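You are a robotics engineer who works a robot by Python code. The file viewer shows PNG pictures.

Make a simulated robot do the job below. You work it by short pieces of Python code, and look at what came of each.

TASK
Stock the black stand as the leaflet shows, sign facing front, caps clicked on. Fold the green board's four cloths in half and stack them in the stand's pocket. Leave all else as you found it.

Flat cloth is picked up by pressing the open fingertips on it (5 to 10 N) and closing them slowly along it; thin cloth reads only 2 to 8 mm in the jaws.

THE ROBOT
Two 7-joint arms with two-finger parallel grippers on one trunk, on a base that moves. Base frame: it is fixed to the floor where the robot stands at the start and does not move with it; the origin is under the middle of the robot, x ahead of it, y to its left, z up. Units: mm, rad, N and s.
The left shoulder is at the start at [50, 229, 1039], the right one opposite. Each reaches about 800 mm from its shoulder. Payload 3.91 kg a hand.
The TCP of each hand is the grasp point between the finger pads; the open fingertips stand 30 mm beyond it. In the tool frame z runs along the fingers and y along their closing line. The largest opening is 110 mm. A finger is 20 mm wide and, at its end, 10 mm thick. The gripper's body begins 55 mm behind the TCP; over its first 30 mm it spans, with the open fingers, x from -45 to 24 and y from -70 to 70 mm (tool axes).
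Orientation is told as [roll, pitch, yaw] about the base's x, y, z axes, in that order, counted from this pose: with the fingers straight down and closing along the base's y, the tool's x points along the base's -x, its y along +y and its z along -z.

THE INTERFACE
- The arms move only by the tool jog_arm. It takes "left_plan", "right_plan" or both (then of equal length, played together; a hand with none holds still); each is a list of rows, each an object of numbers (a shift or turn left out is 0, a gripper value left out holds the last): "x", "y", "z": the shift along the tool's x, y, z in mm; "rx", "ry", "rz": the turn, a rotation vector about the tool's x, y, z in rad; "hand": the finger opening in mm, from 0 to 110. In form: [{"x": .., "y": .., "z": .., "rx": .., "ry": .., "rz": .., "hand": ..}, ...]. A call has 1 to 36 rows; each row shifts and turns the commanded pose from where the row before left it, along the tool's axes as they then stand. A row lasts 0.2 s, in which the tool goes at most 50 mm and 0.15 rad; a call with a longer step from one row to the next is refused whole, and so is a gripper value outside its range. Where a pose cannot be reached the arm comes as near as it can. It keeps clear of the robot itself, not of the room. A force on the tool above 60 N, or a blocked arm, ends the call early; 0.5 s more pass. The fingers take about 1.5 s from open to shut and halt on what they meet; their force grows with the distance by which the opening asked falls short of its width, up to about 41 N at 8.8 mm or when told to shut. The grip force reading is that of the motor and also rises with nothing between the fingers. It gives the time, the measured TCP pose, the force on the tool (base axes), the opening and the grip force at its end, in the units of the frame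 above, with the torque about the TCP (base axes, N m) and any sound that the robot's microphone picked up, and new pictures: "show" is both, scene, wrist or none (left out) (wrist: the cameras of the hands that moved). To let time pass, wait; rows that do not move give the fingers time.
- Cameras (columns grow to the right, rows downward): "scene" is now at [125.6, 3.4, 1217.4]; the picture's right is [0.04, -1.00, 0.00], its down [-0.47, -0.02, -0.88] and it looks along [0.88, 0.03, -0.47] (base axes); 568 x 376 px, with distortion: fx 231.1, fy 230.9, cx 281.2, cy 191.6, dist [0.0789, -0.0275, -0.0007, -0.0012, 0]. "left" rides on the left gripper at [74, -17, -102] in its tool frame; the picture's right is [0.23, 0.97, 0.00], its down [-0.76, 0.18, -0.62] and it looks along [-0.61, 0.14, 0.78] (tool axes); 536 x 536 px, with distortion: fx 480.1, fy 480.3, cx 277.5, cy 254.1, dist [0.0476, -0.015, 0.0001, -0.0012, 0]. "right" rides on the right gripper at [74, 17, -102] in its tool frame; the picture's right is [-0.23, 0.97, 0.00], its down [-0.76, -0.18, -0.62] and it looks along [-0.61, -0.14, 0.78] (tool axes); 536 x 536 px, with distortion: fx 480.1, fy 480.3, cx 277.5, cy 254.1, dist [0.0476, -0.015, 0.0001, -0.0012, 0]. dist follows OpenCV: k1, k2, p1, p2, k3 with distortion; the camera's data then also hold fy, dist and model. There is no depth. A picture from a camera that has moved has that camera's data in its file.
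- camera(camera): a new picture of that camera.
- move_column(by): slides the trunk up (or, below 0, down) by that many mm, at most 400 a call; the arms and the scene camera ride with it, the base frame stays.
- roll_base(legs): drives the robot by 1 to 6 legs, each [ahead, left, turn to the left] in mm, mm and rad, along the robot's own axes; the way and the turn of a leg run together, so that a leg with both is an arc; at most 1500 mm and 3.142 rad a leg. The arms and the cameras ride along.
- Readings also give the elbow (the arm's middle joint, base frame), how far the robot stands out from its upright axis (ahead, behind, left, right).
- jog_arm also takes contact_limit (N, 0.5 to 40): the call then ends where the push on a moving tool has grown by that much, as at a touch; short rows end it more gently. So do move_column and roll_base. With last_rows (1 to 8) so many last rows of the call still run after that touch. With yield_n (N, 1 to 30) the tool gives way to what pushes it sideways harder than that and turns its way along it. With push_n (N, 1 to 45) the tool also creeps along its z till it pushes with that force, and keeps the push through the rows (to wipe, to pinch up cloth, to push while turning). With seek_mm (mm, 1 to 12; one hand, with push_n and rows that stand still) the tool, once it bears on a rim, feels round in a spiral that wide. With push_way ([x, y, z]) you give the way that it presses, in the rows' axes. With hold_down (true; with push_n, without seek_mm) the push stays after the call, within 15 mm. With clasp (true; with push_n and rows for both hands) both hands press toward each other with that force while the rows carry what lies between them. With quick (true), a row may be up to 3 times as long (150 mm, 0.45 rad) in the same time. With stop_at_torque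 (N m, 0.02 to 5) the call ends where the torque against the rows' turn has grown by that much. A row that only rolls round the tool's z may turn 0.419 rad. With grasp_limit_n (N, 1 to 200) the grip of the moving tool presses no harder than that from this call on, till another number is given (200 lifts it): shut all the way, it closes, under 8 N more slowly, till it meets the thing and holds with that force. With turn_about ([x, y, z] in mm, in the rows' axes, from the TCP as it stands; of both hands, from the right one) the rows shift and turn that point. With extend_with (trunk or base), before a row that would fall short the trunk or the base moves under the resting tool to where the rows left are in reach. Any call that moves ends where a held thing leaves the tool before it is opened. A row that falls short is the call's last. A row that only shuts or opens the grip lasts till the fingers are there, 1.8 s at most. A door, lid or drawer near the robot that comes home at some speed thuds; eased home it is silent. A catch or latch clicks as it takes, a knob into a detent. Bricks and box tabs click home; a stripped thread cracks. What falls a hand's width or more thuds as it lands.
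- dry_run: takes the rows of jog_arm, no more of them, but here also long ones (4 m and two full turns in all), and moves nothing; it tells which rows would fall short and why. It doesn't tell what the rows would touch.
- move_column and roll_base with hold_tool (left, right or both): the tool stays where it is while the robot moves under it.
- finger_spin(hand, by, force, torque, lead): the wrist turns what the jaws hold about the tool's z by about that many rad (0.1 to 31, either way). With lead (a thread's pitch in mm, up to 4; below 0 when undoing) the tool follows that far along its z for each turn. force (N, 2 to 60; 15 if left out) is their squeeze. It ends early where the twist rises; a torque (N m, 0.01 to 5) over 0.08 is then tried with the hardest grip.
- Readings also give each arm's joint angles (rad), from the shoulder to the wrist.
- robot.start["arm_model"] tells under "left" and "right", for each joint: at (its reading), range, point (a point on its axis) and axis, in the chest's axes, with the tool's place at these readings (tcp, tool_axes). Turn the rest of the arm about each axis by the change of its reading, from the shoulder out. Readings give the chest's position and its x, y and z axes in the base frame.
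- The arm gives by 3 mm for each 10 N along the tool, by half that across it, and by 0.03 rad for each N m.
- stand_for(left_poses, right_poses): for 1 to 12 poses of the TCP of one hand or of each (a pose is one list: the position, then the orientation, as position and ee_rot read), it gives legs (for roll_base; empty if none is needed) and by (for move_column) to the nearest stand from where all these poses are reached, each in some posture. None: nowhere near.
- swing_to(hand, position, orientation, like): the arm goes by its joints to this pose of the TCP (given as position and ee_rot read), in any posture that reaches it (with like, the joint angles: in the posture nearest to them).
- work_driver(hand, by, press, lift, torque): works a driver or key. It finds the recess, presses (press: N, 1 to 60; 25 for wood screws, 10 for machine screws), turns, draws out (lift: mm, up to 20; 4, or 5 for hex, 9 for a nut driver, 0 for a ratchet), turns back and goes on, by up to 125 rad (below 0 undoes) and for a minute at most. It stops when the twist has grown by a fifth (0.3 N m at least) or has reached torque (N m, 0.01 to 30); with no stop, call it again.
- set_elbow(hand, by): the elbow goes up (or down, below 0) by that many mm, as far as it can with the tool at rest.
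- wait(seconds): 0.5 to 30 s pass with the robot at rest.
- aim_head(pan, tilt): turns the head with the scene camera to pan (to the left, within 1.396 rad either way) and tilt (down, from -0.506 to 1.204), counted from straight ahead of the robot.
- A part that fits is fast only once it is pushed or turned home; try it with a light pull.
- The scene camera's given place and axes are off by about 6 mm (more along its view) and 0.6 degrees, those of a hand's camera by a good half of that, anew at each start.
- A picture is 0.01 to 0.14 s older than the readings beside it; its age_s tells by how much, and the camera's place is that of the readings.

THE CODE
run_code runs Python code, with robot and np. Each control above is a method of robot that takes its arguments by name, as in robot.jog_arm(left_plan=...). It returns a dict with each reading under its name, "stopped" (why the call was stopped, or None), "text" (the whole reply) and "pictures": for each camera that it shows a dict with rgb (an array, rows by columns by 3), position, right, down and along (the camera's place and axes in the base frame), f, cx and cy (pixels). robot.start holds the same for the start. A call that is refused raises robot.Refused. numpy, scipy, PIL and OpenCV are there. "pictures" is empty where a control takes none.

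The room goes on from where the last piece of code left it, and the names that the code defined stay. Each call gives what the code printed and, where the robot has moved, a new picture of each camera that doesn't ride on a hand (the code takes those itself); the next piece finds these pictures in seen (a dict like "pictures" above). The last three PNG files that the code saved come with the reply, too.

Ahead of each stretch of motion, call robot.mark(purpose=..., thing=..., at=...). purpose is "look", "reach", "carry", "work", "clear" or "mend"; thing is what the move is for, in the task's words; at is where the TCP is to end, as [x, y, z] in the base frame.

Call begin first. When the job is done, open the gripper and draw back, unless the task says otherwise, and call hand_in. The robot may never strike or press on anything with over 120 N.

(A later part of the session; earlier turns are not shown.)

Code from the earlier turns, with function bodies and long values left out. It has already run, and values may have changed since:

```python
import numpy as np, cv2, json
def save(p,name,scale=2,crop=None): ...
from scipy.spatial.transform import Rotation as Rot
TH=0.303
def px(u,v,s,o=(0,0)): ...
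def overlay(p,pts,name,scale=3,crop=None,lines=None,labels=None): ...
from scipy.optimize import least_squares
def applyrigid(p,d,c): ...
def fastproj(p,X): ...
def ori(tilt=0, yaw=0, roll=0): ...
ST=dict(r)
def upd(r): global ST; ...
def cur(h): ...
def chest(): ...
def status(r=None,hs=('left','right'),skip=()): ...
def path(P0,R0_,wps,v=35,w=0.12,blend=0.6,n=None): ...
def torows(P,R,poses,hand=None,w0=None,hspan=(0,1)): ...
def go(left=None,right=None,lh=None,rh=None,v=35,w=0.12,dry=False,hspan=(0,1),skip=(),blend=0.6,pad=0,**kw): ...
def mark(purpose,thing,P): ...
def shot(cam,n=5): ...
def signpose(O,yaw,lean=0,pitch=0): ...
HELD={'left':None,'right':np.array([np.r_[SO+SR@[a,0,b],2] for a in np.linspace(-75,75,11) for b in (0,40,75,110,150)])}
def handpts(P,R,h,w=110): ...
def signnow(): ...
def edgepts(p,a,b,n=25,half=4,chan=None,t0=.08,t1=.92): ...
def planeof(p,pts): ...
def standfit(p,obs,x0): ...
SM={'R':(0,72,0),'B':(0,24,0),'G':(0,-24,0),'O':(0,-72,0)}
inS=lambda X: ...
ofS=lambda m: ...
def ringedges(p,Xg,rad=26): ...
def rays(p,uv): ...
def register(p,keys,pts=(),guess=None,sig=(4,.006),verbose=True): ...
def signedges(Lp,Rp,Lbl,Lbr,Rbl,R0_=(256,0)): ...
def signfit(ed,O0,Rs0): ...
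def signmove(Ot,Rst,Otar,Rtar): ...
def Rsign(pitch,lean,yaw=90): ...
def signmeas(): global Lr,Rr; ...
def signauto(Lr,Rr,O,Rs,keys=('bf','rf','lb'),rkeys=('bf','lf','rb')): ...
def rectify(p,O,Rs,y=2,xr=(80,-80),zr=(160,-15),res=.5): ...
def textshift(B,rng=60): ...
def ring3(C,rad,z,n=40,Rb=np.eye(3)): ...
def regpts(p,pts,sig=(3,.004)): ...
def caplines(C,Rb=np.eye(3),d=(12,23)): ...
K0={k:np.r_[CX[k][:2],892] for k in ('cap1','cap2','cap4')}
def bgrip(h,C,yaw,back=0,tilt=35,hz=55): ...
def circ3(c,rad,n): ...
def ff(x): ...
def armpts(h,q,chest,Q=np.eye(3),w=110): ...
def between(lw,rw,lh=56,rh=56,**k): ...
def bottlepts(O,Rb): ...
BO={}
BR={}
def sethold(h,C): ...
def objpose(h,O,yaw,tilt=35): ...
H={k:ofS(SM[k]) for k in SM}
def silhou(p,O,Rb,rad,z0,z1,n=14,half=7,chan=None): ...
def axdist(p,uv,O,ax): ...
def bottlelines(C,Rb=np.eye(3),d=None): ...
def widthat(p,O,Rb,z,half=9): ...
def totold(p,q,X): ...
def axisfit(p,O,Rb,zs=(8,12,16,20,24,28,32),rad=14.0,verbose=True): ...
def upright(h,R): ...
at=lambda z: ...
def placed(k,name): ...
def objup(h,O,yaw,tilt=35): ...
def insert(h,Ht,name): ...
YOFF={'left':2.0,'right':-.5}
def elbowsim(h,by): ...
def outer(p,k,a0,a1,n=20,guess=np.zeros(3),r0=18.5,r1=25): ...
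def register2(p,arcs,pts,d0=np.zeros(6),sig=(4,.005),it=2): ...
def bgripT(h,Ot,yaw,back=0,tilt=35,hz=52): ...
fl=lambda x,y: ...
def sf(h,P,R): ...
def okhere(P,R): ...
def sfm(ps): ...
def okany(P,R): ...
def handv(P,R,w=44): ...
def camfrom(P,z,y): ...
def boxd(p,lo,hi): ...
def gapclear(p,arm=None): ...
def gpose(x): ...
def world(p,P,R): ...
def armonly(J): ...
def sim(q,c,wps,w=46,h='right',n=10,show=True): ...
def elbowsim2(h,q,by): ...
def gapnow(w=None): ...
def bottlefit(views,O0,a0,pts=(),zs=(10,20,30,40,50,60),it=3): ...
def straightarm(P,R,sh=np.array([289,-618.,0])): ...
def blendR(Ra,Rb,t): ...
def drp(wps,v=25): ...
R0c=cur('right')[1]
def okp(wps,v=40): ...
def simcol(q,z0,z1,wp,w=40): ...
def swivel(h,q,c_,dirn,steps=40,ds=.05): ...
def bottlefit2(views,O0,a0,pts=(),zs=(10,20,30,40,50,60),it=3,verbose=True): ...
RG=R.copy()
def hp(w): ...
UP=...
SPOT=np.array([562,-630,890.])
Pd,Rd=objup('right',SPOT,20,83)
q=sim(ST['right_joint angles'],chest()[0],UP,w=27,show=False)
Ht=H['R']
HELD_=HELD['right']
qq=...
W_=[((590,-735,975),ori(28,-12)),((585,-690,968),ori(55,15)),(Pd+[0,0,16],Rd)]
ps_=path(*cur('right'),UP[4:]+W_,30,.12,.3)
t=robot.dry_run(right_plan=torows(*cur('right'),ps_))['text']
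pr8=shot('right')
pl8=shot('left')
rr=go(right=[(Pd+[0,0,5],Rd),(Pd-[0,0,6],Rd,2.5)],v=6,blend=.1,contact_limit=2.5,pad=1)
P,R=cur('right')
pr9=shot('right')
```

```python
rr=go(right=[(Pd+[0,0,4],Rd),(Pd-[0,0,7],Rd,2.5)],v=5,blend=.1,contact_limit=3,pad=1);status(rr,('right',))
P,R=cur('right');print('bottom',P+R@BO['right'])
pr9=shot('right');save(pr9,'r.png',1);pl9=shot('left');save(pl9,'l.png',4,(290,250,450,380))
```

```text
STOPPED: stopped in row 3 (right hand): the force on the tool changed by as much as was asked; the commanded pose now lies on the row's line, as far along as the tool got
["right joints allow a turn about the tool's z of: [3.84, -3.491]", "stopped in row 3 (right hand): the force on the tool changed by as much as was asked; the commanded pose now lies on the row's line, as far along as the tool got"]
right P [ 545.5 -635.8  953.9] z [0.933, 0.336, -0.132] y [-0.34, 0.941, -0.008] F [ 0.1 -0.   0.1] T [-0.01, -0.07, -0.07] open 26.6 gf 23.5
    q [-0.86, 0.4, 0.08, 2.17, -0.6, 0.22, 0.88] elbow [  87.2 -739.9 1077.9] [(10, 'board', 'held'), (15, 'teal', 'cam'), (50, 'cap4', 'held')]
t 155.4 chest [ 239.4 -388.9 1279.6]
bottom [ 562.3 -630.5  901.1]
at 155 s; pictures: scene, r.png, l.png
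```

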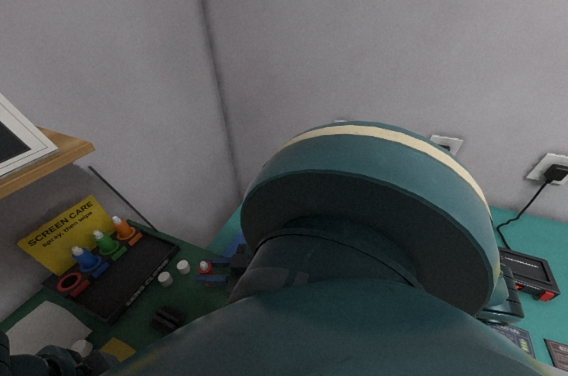

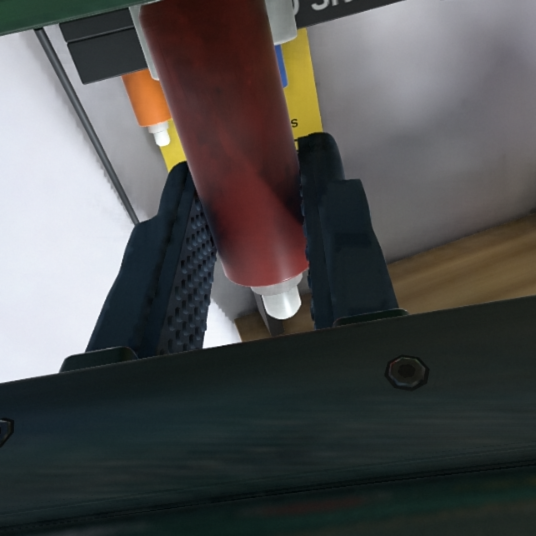

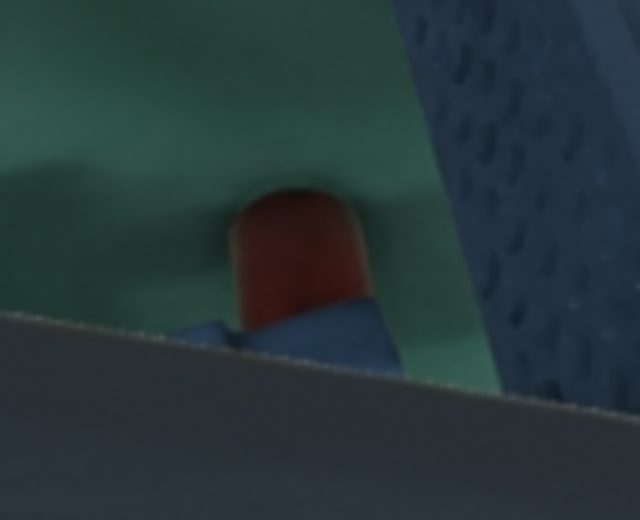

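```python
P,R=cur('right');Ob=P+R@BO['right'];print(pr9['position'],Ob)
L=[np.array([[487,v,892] for v in np.linspace(-704,-500,30)]),np.array([[905,v,892] for v in np.linspace(-704,-300,30)]),np.array([[688,v,892] for v in np.linspace(-675,-475,30)]),np.array([[688,v,915] for v in np.linspace(-675,-475,30)]),np.array([[u,-675,892] for u in np.linspace(688,890,30)])]
L+=bottlelines(Ob,R@BR['right'])+bottlelines(H['O']-[0,0,23.5])
g=dict(pr9);g['rgb']=np.clip(255*(pr9['rgb']/255.)**.6,0,255).astype(np.uint8)
overlay(g,None,'o.png',3,(0,0,380,200),lines=L)
save(g,'o3.png',3,(0,0,380,120))
overlay(pl9,None,'o2.png',5,(150,270,400,370),lines=[ring3(np.array([Ob[0],Ob[1],z]),14,0) for z in (892,902)]+[np.array([[u,-690,861] for u in np.linspace(380,480,10)]),np.array([[487,v,892] for v in np.linspace(-704,-500,30)])])
```

```text
[ 439.9 -652.2  898.4] [ 562.3 -630.5  901.1]
at 155 s; pictures: o.png, o3.png, o2.png
```

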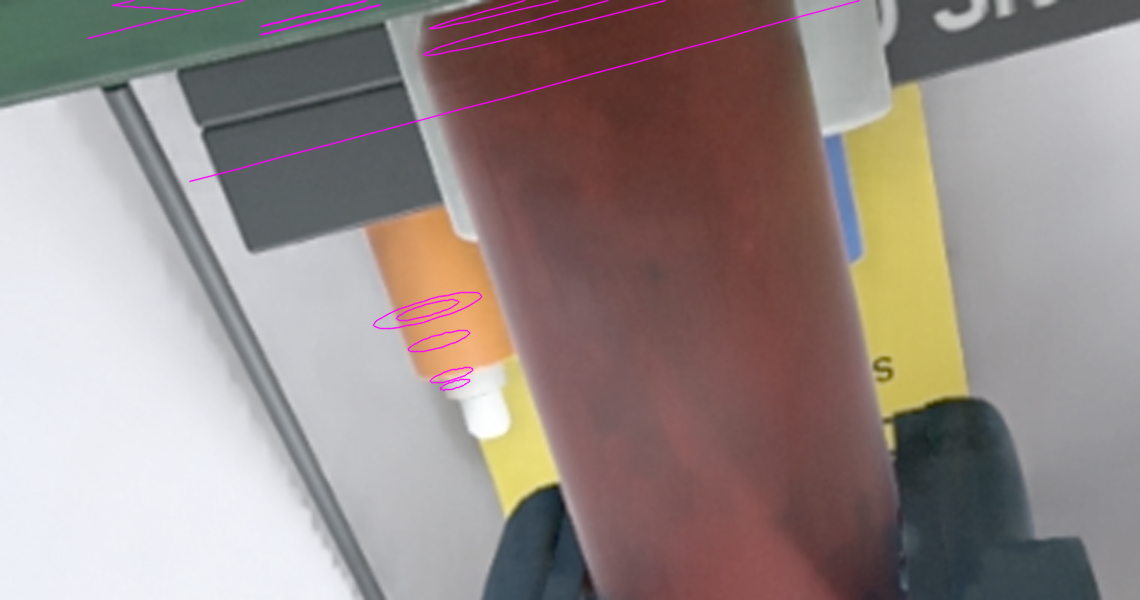

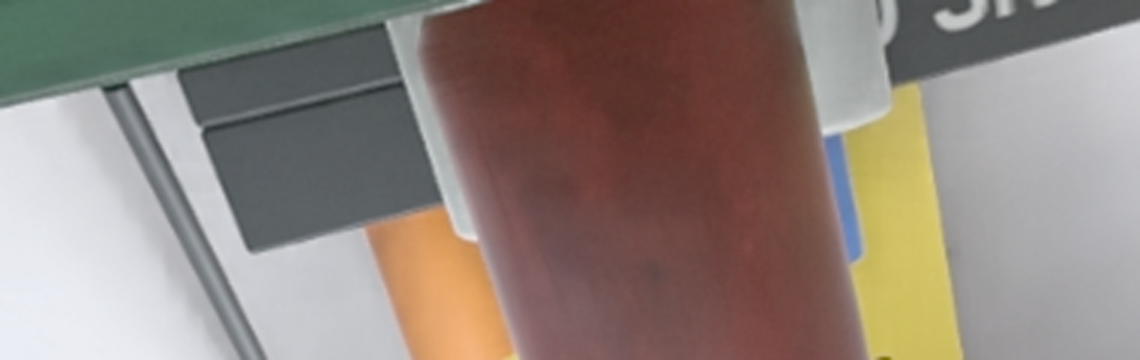

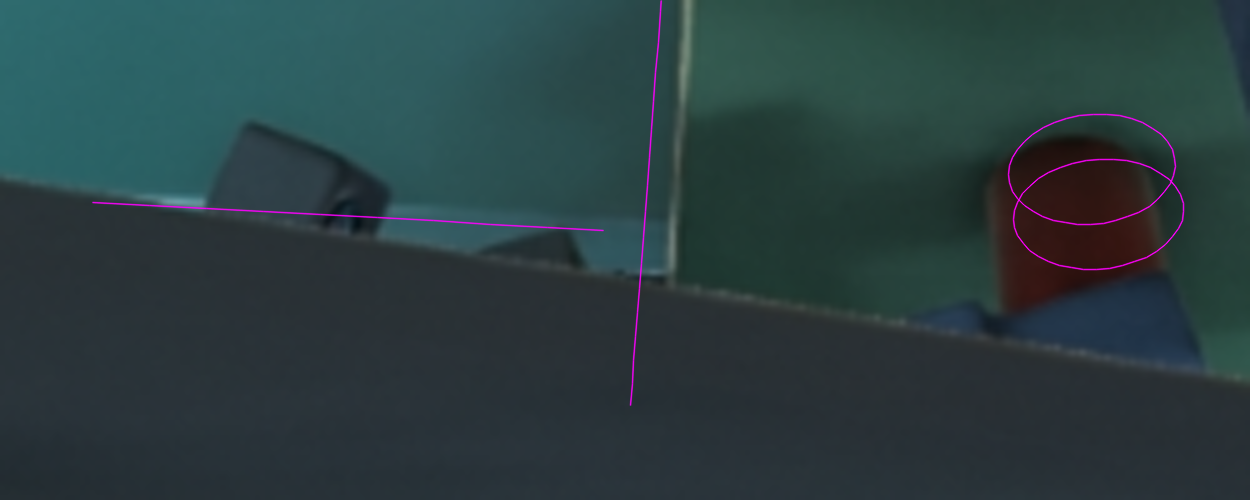

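```python
P,R=cur('right');Ob=P+R@BO['right'];Ot=np.array([Ob[0],Ob[1],894.])
mark('mend','red bottle',bgripT('right',Ot,28,tilt=36)[0])
rr=upd(robot.jog_arm(right_plan=[{'hand':30},{'hand':36},{'hand':50}]));status(rr,('right',));HELD['right']=None
pr10=shot('right');save(pr10,'r.png',1)
O7,a7=bottlefit2([pr10],Ob,R@BR['right'][:,2],zs=(10,20,30,40,50,60));print(R.T@(O7-P),np.round(R.T@a7,3))
RW=[bgripT('right',Ot+[0,0,5],22,tilt=70,hz=48),bgripT('right',Ot+[0,0,3],25,tilt=55,hz=50,back=2),bgripT('right',Ot,28,tilt=36,back=3)]
print([np.round(a[0]) for a in RW]);print(okp(RW,20)[1])
```

```text
["right joints allow a turn about the tool's z of: [3.84, -3.491]"]
right P [ 545.5 -635.8  953.8] z [0.933, 0.336, -0.133] y [-0.34, 0.941, -0.007] F [-0.3  0.2 -0.2] T [-0.0, -0.01, -0.04] open 50.2 gf 0.1
    q [-0.86, 0.4, 0.08, 2.17, -0.6, 0.22, 0.88] elbow [  87.2 -739.9 1077.9] [(10, 'board', 'held'), (16, 'teal', 'cam'), (50, 'cap4', 'held')]
t 156.6 chest [ 239.4 -389.  1279.7]
bottle [ 562.  -631.   901.1] [-0.003, -0.014, 1.0] incl 89.2 tip [ 561.8 -632.3  988.6] 7 rms 0.14
[50.1 -0.7 24. ] [-1.  -0.  -0.1]
[array([ 550., -635.,  952.]), array([ 550., -636.,  956.]), array([ 553., -635.,  960.])]
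Traceback (most recent call last):
  File "code96", line 4, in okp
    ps_=path(*cur('right'),wps,v,.14,.01)
              ~~~^^^^^^^^^
  File "code19", line 7, in cur
    def cur(h): return pose(ST,h)
                       ~~~~^^^^^^
  File "code9", line 10, in pose
    def pose(r,h): return toW(r[h+'_position']),RW.T@toolR(r[h+'_ee_rot'])
                          ~~~^^^^^^^^^^^^^^^^^^
  File "code8", line 3, in toW
    def toW(X): return np.array(X,float)@RW
                       ~~~~~~~~~~~~~~~~~^~~
ValueError: setting an array element with a sequence. The requested array has an inhomogeneous shape after 3 dimensions. The detected shape was (3, 2, 3) + inhomogeneous part.
at 157 s; pictures: scene, r.png
```

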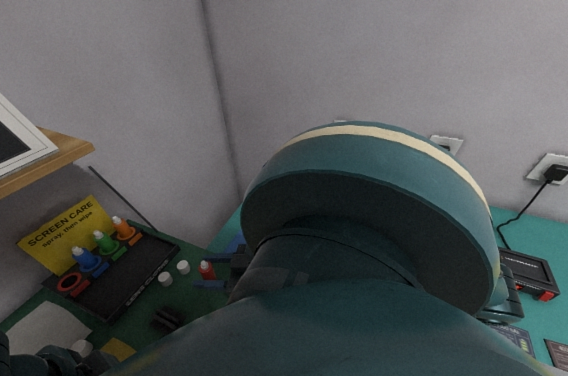

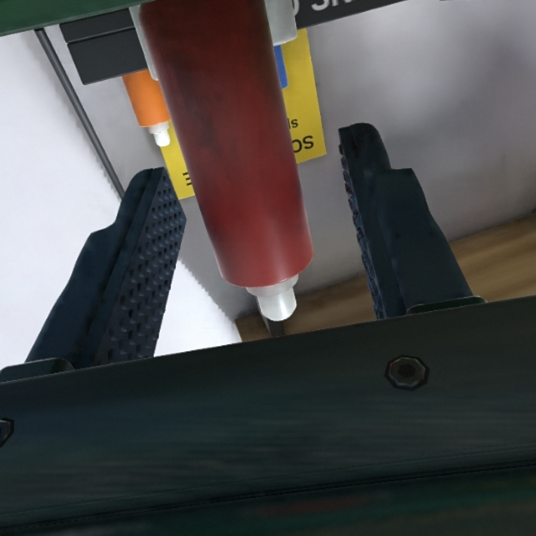

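```python
ROLL=RW;RW=Rot.from_euler('z',TH).as_matrix();print(TH,cur('right')[0])
import types,dis
used={}
def gl(co):
    s={i.argval for i in dis.get_instructions(co) if i.opname=='LOAD_GLOBAL'}
    for k in co.co_consts:
        if isinstance(k,types.CodeType): s|=gl(k)
    return s
for n_,f_ in list(globals().items()):
    if isinstance(f_,types.FunctionType) and f_.__globals__ is globals():
        for g_ in gl(f_.__code__):
            if g_ in globals() and not callable(globals()[g_]) and not isinstance(globals()[g_],types.ModuleType): used.setdefault(g_,[]).append(n_)
print({k:v[:3] for k,v in used.items()})
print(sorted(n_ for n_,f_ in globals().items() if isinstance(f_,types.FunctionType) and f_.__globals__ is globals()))
print(okp(ROLL,20)[1]);sim(ST['right_joint angles'],chest()[0],ROLL,w=50)
```

```text
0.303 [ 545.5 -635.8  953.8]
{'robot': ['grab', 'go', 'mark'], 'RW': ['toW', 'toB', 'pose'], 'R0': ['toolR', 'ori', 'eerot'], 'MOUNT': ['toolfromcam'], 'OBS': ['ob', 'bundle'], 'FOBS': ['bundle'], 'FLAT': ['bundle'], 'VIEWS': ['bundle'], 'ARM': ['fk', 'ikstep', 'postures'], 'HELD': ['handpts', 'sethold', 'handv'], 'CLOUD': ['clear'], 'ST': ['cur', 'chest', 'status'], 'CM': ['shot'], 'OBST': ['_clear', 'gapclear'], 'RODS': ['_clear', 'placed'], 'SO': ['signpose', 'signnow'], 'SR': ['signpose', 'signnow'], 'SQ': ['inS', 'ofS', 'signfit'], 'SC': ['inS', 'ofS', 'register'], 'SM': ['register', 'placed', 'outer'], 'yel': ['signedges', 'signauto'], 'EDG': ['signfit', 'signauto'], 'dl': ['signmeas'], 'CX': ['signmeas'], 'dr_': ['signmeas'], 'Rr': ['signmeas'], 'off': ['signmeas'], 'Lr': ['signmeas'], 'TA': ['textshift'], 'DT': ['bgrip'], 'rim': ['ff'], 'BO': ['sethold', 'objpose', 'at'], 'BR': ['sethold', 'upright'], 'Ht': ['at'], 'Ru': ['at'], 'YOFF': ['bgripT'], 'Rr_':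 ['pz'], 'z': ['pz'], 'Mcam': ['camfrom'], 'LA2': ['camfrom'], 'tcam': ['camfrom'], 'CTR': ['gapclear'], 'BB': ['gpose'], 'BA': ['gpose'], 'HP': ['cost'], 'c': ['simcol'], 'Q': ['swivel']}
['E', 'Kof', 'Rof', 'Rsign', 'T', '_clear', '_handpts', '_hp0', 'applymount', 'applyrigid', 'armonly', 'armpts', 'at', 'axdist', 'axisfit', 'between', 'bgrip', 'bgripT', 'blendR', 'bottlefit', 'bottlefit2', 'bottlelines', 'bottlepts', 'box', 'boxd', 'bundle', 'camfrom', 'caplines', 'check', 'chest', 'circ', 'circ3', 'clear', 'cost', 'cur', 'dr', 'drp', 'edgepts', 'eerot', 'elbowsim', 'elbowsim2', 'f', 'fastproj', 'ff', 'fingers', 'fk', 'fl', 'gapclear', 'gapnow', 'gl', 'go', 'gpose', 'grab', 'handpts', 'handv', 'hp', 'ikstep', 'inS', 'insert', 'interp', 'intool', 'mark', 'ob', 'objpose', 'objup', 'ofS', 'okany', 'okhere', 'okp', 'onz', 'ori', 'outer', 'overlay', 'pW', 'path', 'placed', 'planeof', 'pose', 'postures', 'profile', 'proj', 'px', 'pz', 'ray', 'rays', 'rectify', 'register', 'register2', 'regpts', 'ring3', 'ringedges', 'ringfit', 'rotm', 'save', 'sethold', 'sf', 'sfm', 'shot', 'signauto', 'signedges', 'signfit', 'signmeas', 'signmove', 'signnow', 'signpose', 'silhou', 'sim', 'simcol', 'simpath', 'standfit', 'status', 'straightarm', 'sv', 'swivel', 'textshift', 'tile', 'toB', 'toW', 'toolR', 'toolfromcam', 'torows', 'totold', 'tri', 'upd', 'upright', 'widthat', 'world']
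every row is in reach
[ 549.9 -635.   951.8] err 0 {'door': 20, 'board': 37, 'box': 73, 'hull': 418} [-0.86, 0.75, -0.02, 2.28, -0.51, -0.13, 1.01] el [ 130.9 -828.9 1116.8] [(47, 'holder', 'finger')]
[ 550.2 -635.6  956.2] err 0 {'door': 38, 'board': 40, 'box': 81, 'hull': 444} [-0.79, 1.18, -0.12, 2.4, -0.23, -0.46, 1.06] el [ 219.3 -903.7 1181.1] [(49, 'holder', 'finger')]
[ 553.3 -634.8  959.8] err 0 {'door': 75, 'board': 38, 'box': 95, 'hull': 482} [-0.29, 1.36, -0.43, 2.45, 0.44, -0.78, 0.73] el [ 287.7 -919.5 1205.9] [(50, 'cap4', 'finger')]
at 157 s; pictures: scene
```

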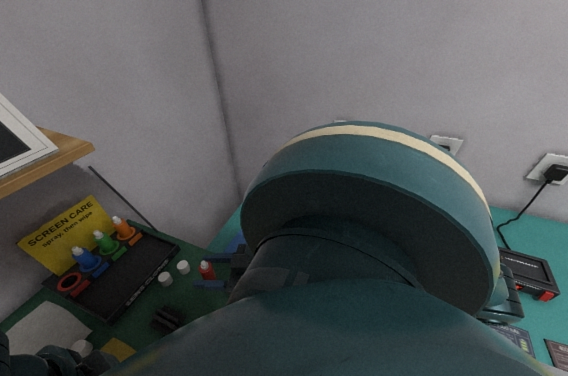

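```python
rr=go(right=ROLL,rh=62,v=15,w=.075,blend=.3);status(rr,('right',))
pr11=shot('right');save(pr11,'r.png',2)
O8,a8=bottlefit2([pr11],Ot-[0,0,3],[0,0,1.],zs=(8,16,24,32,40,48,56,62))
P,R=cur('right');print(R.T@(O8+a8*52-P))
overlay(pr11,None,'o.png',3,(120,60,380,360),lines=bottlelines(O8))
```

```text
["right joints allow a turn about the tool's z of: [3.665, -3.84]"]
right P [ 553.2 -634.6  960.3] z [0.517, 0.274, -0.811] y [-0.472, 0.882, -0.002] F [-0.2 -0.  -0.8] T [0.04, -0.08, 0.01] open 62.2 gf 0.0
    q [-0.3, 1.36, -0.43, 2.46, 0.44, -0.8, 0.72] elbow [ 286.7 -919.6 1204.1] [(39, 'board', 'finger'), (45, 'holder', 'finger'), (50, 'cap4', 'finger')]
t 159.7 chest [ 239.4 -388.9 1279.7]
bottle [ 555.1 -630.8  891.1] [0.029, -0.008, 1.0] incl 88.3 tip [ 557.6 -631.4  978.6] 16 rms 0.17
[ 6.3  1.4 16.7]
at 160 s; pictures: scene, r.png, o.png
```

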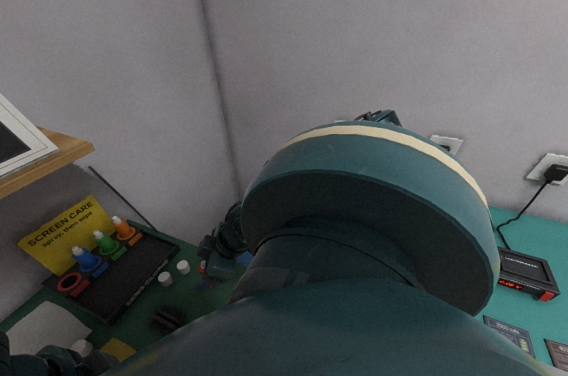

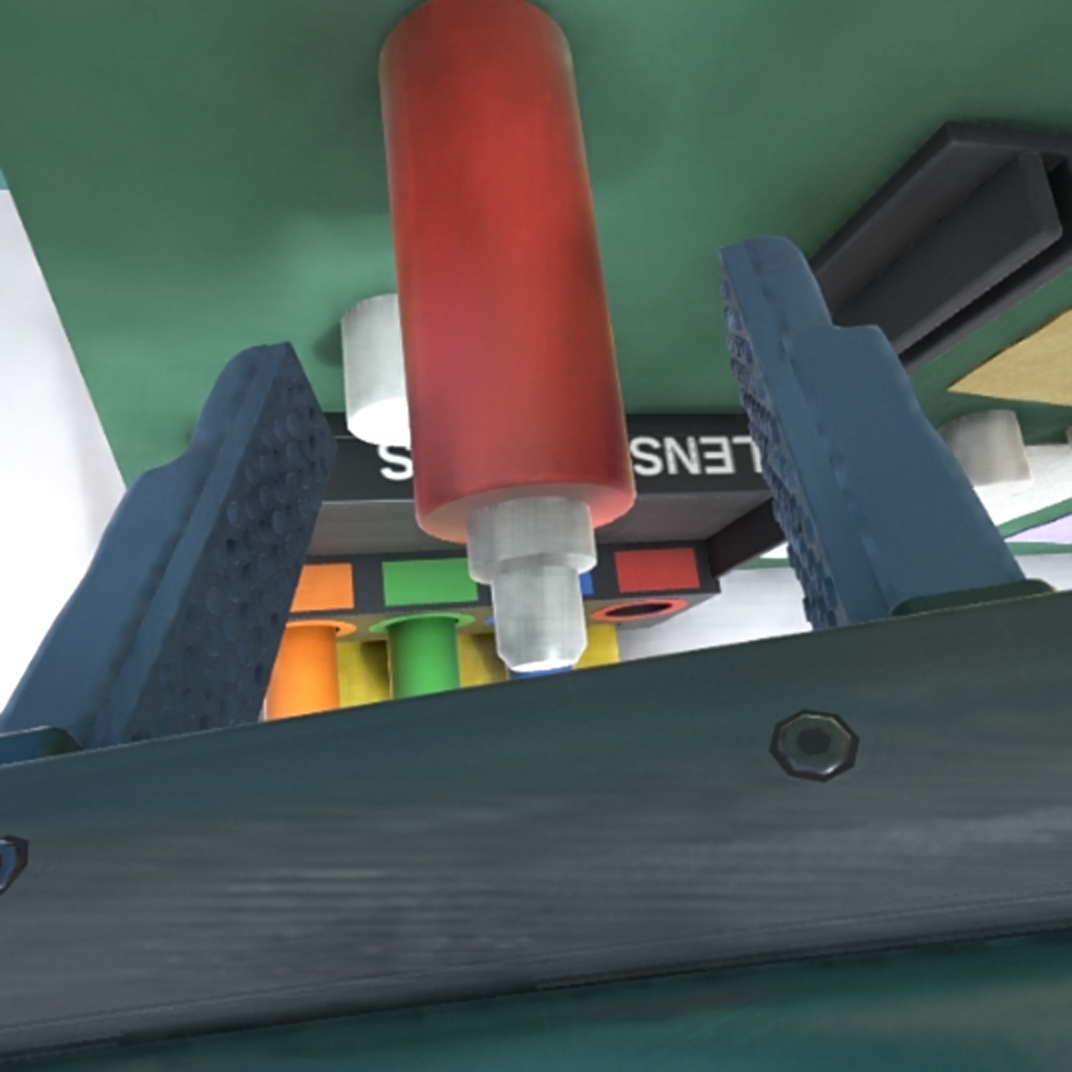

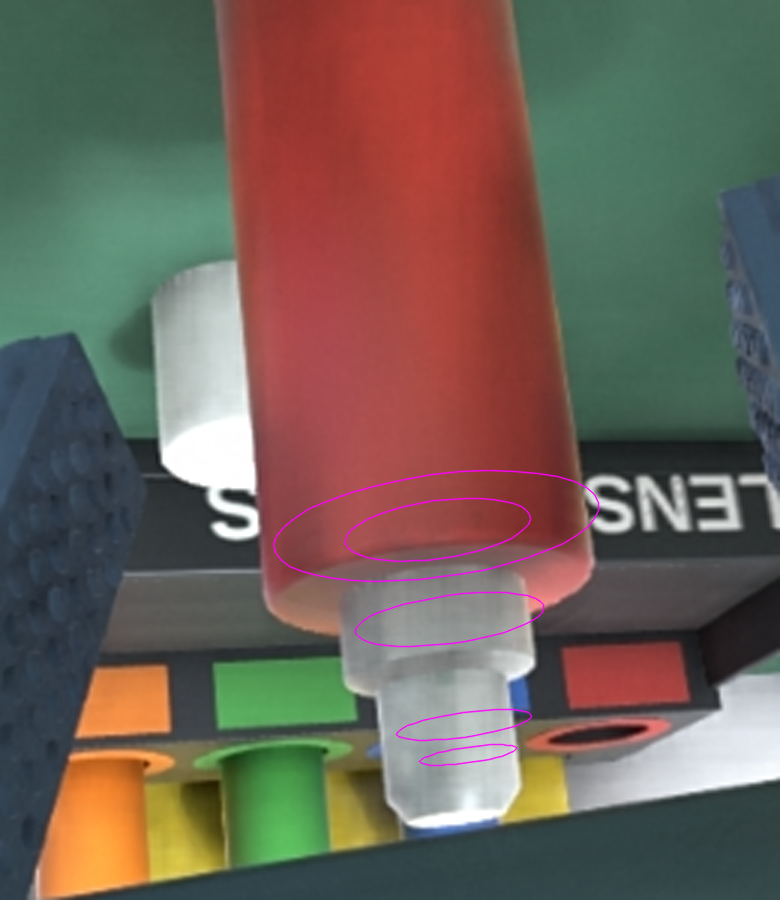

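```python
O8,a8=bottlefit2([pr11],O8+[0,0,5],a8,pts=[(pr11,88,np.array(px(453,818,3,(120,60))),1),(pr11,68.5,np.array(px(430,588,3,(120,60))),1)],zs=(8,16,24,32,40,48,56,62))
P,R=cur('right');print(R.T@(O8+a8*52-P))
Rb=Rot.align_vectors([a8],[[0,0,1]])[0].as_matrix()
overlay(pr11,None,'o.png',2.5,(120,0,380,360),lines=bottlelines(O8,Rb))
Pq=O8+a8*52-R[:,2]*14-R[:,1]*YOFF['right'];print(Pq-P,okp([(Pq,R)],5)[1])
```

```text
bottle [ 555.7 -630.6  895.4] [0.014, -0.015, 1.0] incl 88.8 tip [ 556.9 -631.9  982.9] 16 rms 0.31
[ 4.   1.3 13.1]
[-4.2 -0.2 -1.6] every row is in reach
at 160 s; pictures: scene, o.png
```

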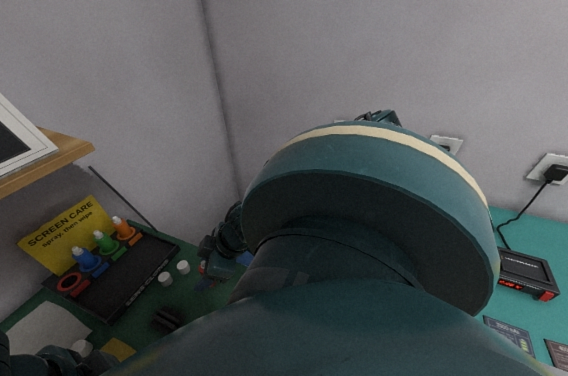

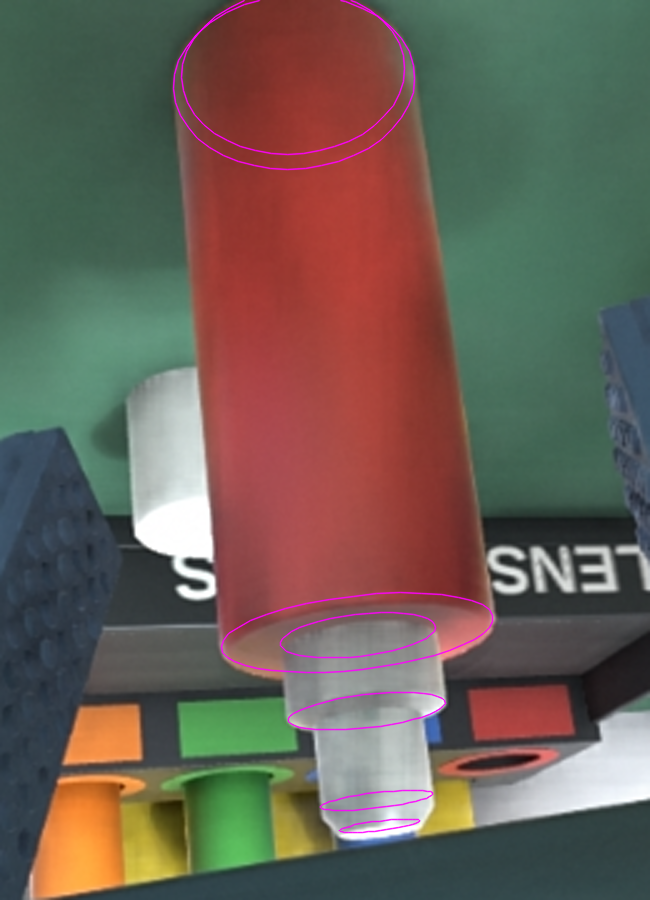

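```python
mark('mend','red bottle',Pq)
P,R=cur('right')
rows=torows(P,R,[(P+(Pq-P)*.5,R),(Pq,R)]);rows[0]['hand']=46;rows[1]['hand']=36
rr=upd(robot.jog_arm(right_plan=rows+[{'hand':30},{'hand':21},{'x':0},{'x':0}]));status(rr,('right',))
pr12=shot('right');save(pr12,'r.png',2)
print(SM,K0,H)
```

```text
["right joints allow a turn about the tool's z of: [3.665, -3.84]"]
right P [ 548.6 -634.9  958.7] z [0.515, 0.273, -0.812] y [-0.472, 0.882, -0.002] F [-0.3  0.1 -0.6] T [0.04, -0.07, -0.01] open 26.9 gf 24.5
    q [-0.32, 1.37, -0.42, 2.46, 0.42, -0.78, 0.74] elbow [ 286.4 -920.3 1207.1] [(37, 'board', 'finger'), (56, 'cap4', 'finger'), (58, 'holder', 'finger')]
t 161.8 chest [ 239.4 -388.9 1279.7]
{'R': (0, 72, 0), 'B': (0, 24, 0), 'G': (0, -24, 0), 'O': (0, -72, 0)} {'cap1': array([ 695.4, -372.5,  892. ]), 'cap2': array([ 697.2, -427.9,  892. ]), 'cap4': array([ 638.9, -634.8,  892. ]), 'cap3': array([ 657., -594.,  892.])} {'R': array([ 834.7, -503.3,  922.1]), 'B': array([ 835.3, -551.3,  922.1]), 'G': array([ 835.9, -599.3,  922.1]), 'O': array([ 836.5, -647.3,  922.1])}
at 162 s; pictures: scene, r.png
```

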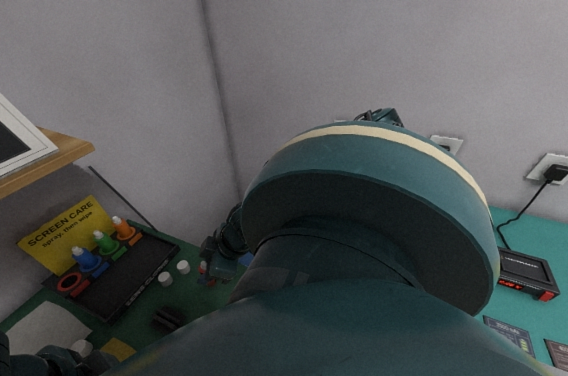

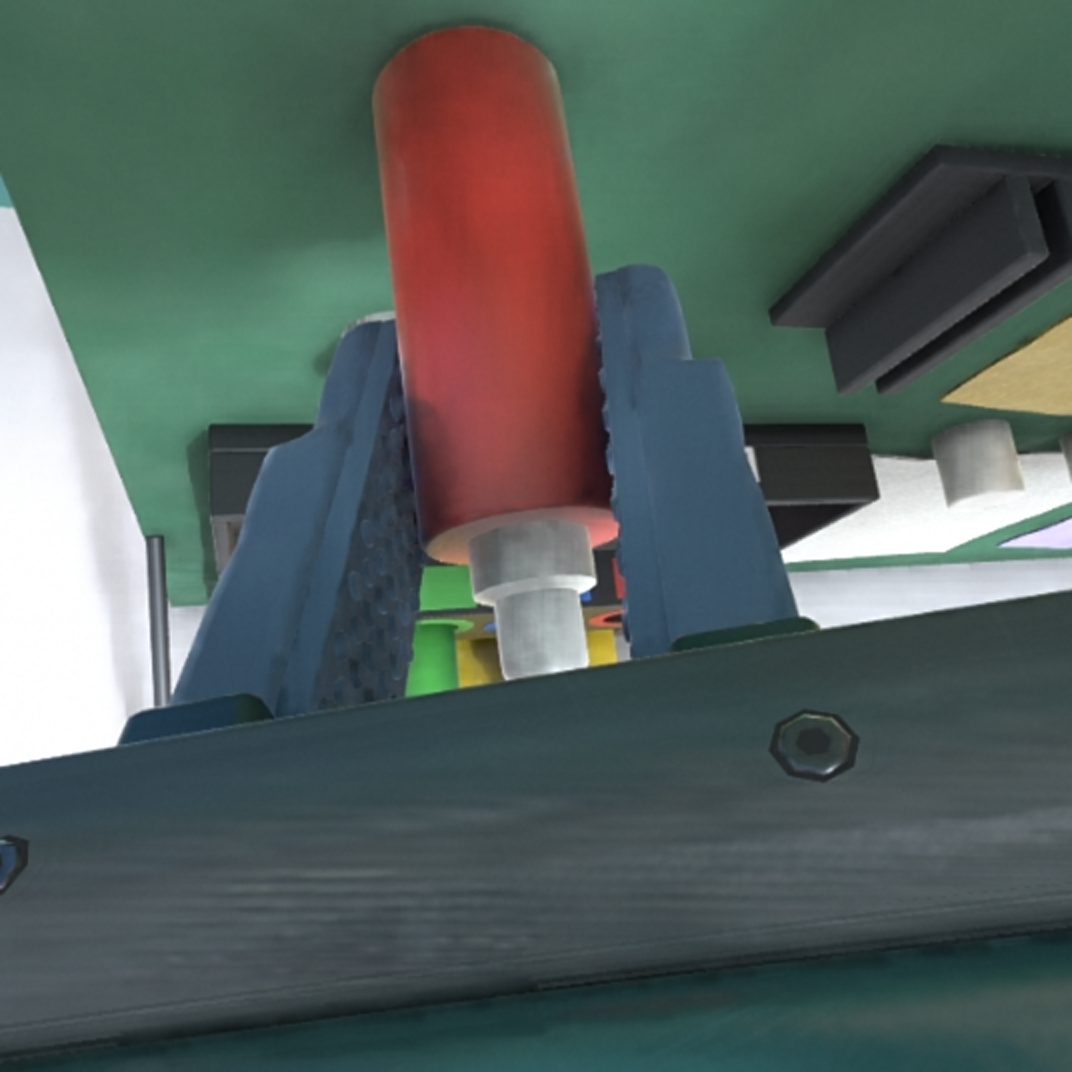

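```python
O9,a9=bottlefit2([pr12],O8,a8,pts=[(pr12,76,np.array(px(533,591,2)),1)],zs=(5,10,16,22,28,34))
P,R=cur('right')
Rb=Rot.align_vectors([a9],[[0,0,1]])[0].as_matrix()
overlay(pr12,None,'o.png',2.5,(120,0,380,360),lines=bottlelines(O9,Rb))
a9m=(a9+a8)/np.linalg.norm(a9+a8);Rb=Rot.align_vectors([a9m],[[0,0,1]])[0].as_matrix()
BO['right']=R.T@(O9-P);BR['right']=R.T@Rb;HELD['right']=bottlepts(BO['right'],BR['right']);print(BO['right'],np.round(BR['right'][:,2],3))
hov=objup('right',H['R']+[-16,0,15],0,36)
CW=[(P+[12,3,32],R),objup('right',[660,-585,945],14,36),objup('right',[770,-512,942],2,36),hov]
go(right=CW,dry=True)
print(between([(cur('left')[0]+[0,0,.1],cur('left')[1])],CW,lh=80,rh=27))
```

```text
bottle [ 556.1 -631.6  895.5] [0.011, 0.006, 1.0] incl 89.3 tip [ 557.1 -631.2  983. ] 12 rms 0.11
[30.3 -0.4 56.1] [-0.6 -0.  -0.8]
check right 11 rows; ikerr 0.0 [(15, ('stand', 'held')), (16, ('board', 'held')), (19, ('blueN', 'finger')), (20, ('blue', 'finger')), (24, ('cap3', 'held'))] q [0.69, 0.3, -0.74, 1.65, 0.25, -1.5, 0.73] elbow [ 491.6 -696.4 1056.9]
every row is in reach
between arms (97, 7, 'body', 'wrist')
None
at 162 s; pictures: scene, o.png
```

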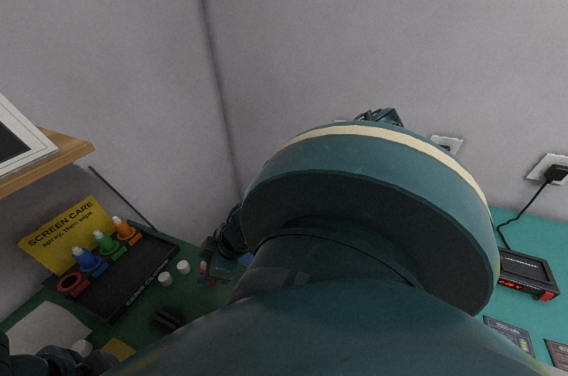

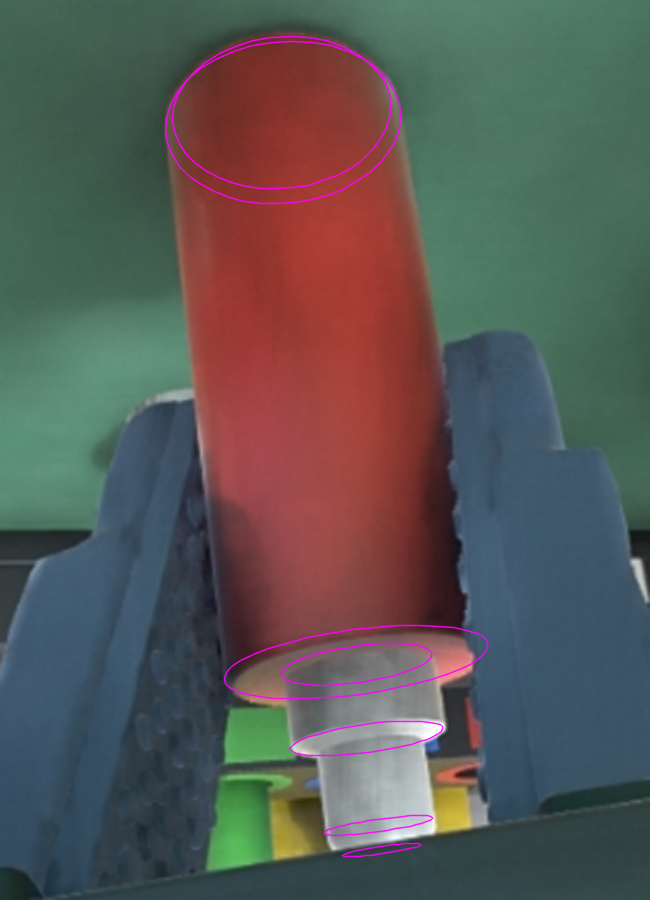

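```python
mark('carry','red bottle',hov[0])
rr=go(right=CW,v=30,pad=1);status(rr,('right',))
pr13=shot('right');save(pr13,'r.png',2)
P,R=cur('right')
overlay(pr13,None,'o.png',3,(60,0,460,360),lines=[ring3(H[k],r_,0) for k in 'RBGO' for r_ in (15,21.6)]+bottlelines(P+R@BO['right'],R@BR['right'])[:2])
```

```text
["right joints allow a turn about the tool's z of: [2.094, -4.887]"]
right P [ 810.2 -501.8 1000.9] z [0.593, -0.011, -0.805] y [-0.002, 1.0, -0.015] F [ 0.8 -0.7 -0.8] T [0.08, 0.08, 0.05] open 26.6 gf 24.4
    q [0.69, 0.3, -0.75, 1.66, 0.25, -1.5, 0.73] elbow [ 491.7 -696.3 1057.1] [(16, 'stand', 'held'), (20, 'blueN', 'finger'), (21, 'blue', 'finger')]
t 165.0 chest [ 239.4 -389.  1279.7]
at 165 s; pictures: scene, r.png, o.png
```

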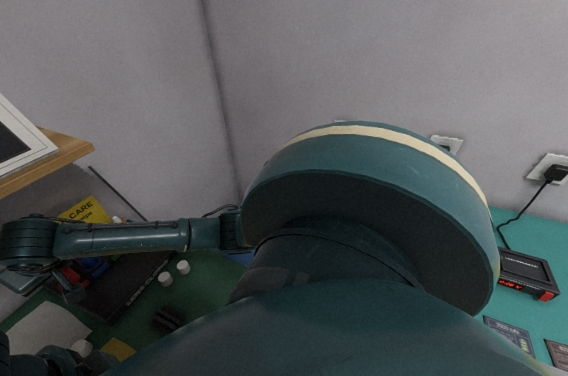

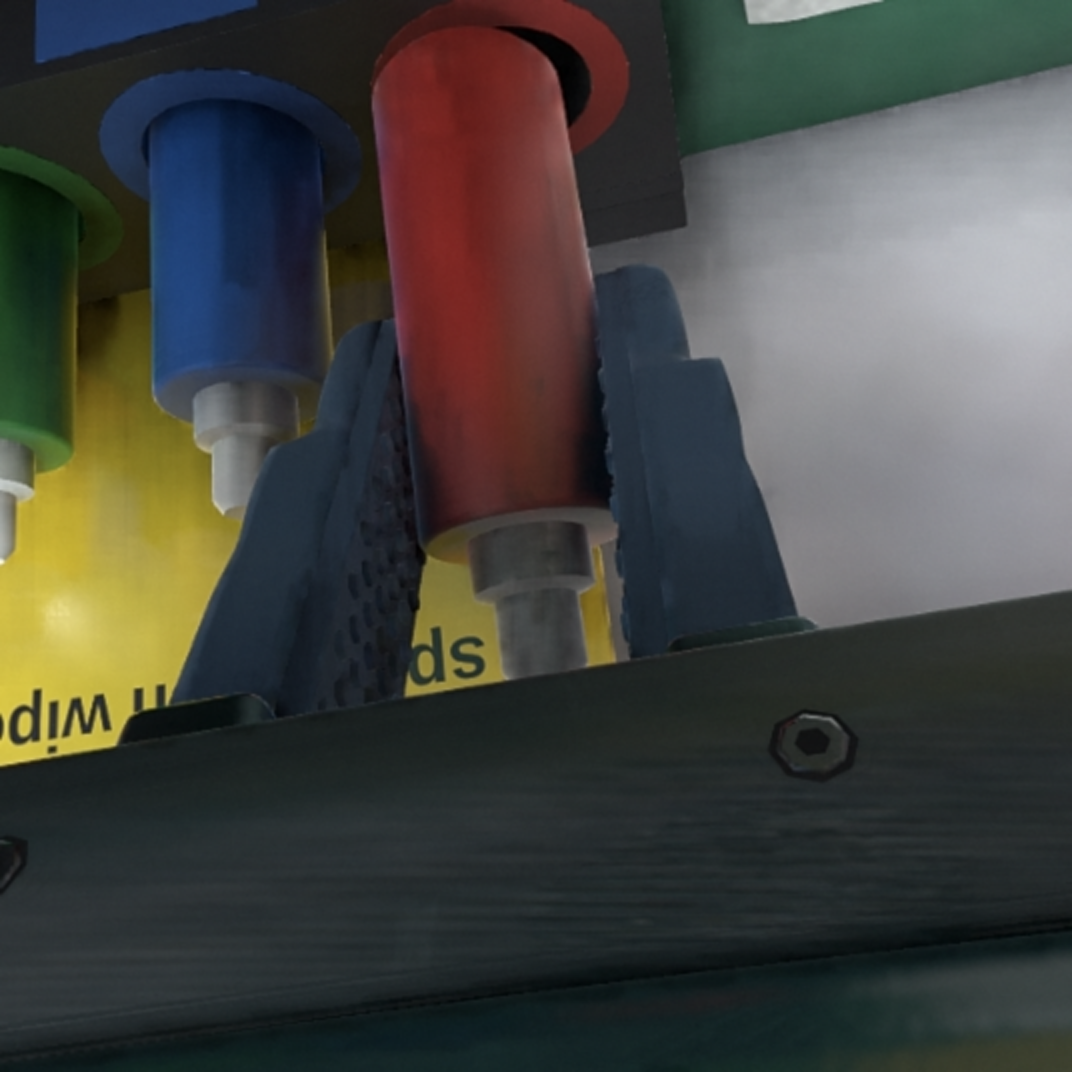

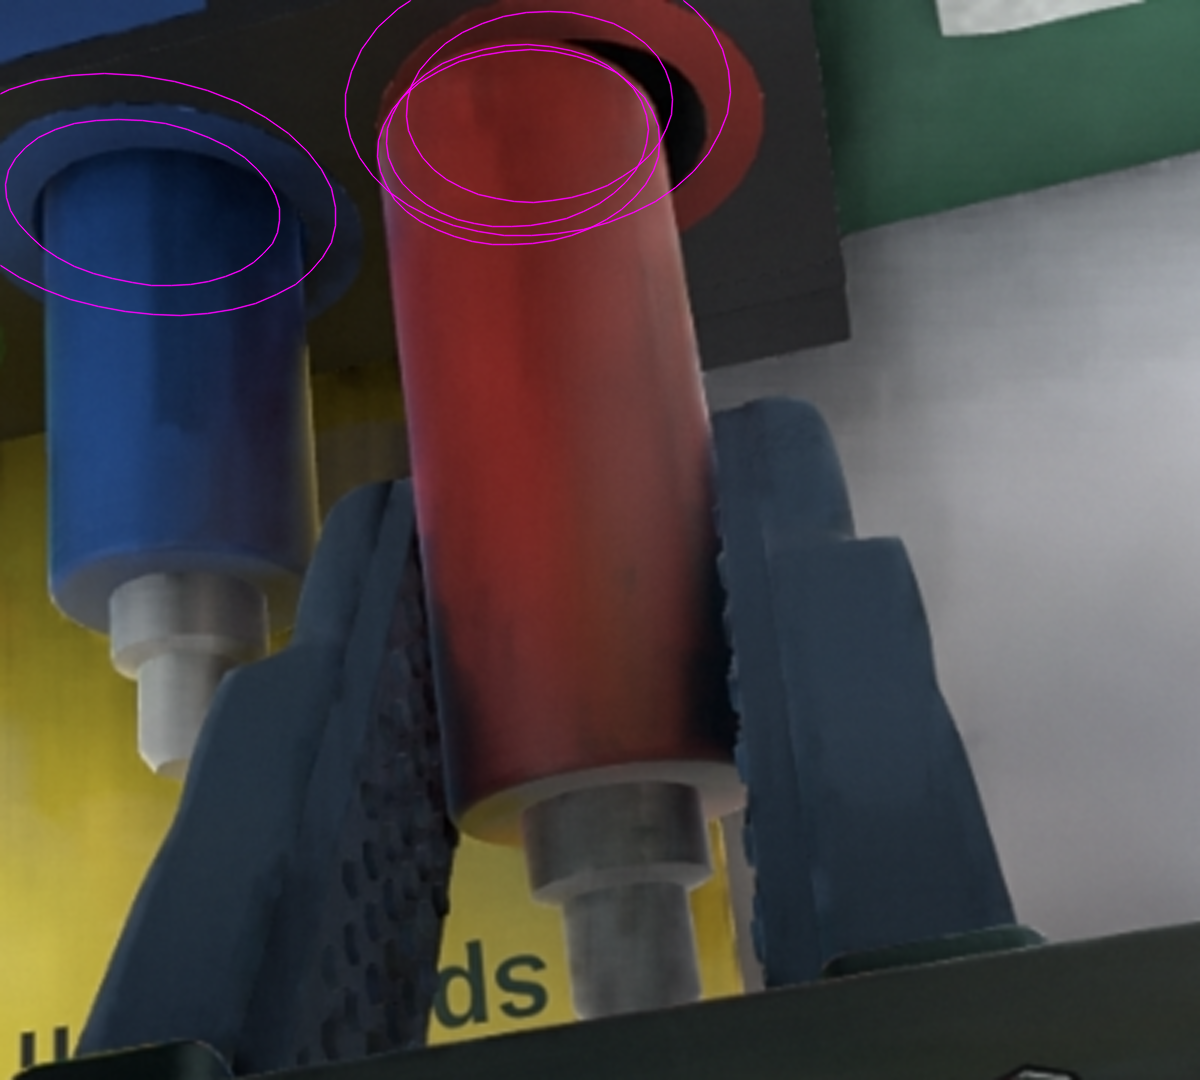

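```python
# coarse start from hand-picked points
pp_=lambda a,b: np.array(px(a,b,3,(60,0)))
def circres(q,C,r_,uvs):
    D=rays(q,uvs);X=q['position']+D*((C[2]-q['position'][2])/D[:,2])[:,None];return np.linalg.norm(X-C,axis=1)-r_
def regc(p,circs,pts=(),sig=(5,.012),d0=None):
    def f_(x):
        q_=applyrigid(p,x*[1,1,1,.001,.001,.001],p['position']);res=[x[:3]/sig[0],x[3:]*.001/sig[1]]
        for C_,r_,uvs in circs: res.append(circres(q_,C_,r_,uvs)/.3)
        for X,uv,s in pts: res.append((fastproj(q_,np.array(X))-uv)/s)
        return np.concatenate(res)
    s=least_squares(f_,np.zeros(6) if d0 is None else d0*[1,1,1,1000,1000,1000],loss='soft_l1');d=s.x*[1,1,1,.001,.001,.001]
    print('regc',s.x,np.round(s.fun[6:],1));return applyrigid(p,d,p['position']),d
circs=[(H['R'],21.6,[pp_(764,105),pp_(740,35),pp_(735,185),pp_(690,228),pp_(440,22),pp_(395,72)]),(H['R'],15,[pp_(708,115),pp_(670,62),pp_(690,168),pp_(610,40)]),
       (H['B'],21.6,[pp_(130,103),pp_(240,118),pp_(330,180),pp_(361,245),pp_(20,127),pp_(20,283)]),(H['B'],15,[pp_(36,205),pp_(140,148)])]
q13,d13=regc(pr13,circs,[(H['B']+[0,0,64],pp_(180,772),3)])
q13,d13=register2(pr13,[('R',60,175),('B',100,290),('G',100,170)],[(H['B']+[0,0,64],pp_(180,772),4)],d0=d13,sig=(5,.012))
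Ht=totold(pr13,q13,H['R']);print(Ht,Ht-H['R'])
g=dict(q13);g['rgb']=np.clip(255*(pr13['rgb']/255.)**.7,0,255).astype(np.uint8)
overlay(g,None,'o.png',3,(0,0,400,320),lines=[ring3(H[k],r_,0) for k in 'RBGO' for r_ in (15,21.6)]+bottlelines(H['B']-[0,0,23.5])[2:]+bottlelines(H['G']-[0,0,23.5])[2:])
```

```text
regc [129.3 -70.1 -48.4   3.3 -21.3  36.7] [ -0.4 -10.8   7.2  10.  -26.9 -18.3  18.1   8.4  23.8   1.4  42.3  34.2
  21.8  11.4  47.2  29.   58.5  57.7  51.5   0.6]
reg2 [ 0.4 -2.1 -3.5 -7.8  8.  -0.3] [('R', 6), ('B', 10)] rms 0.21 [ 1.3 -1. ]
[ 835.2 -500.2  926.6] [0.5 3.  4.5]
at 165 s; pictures: o.png
```

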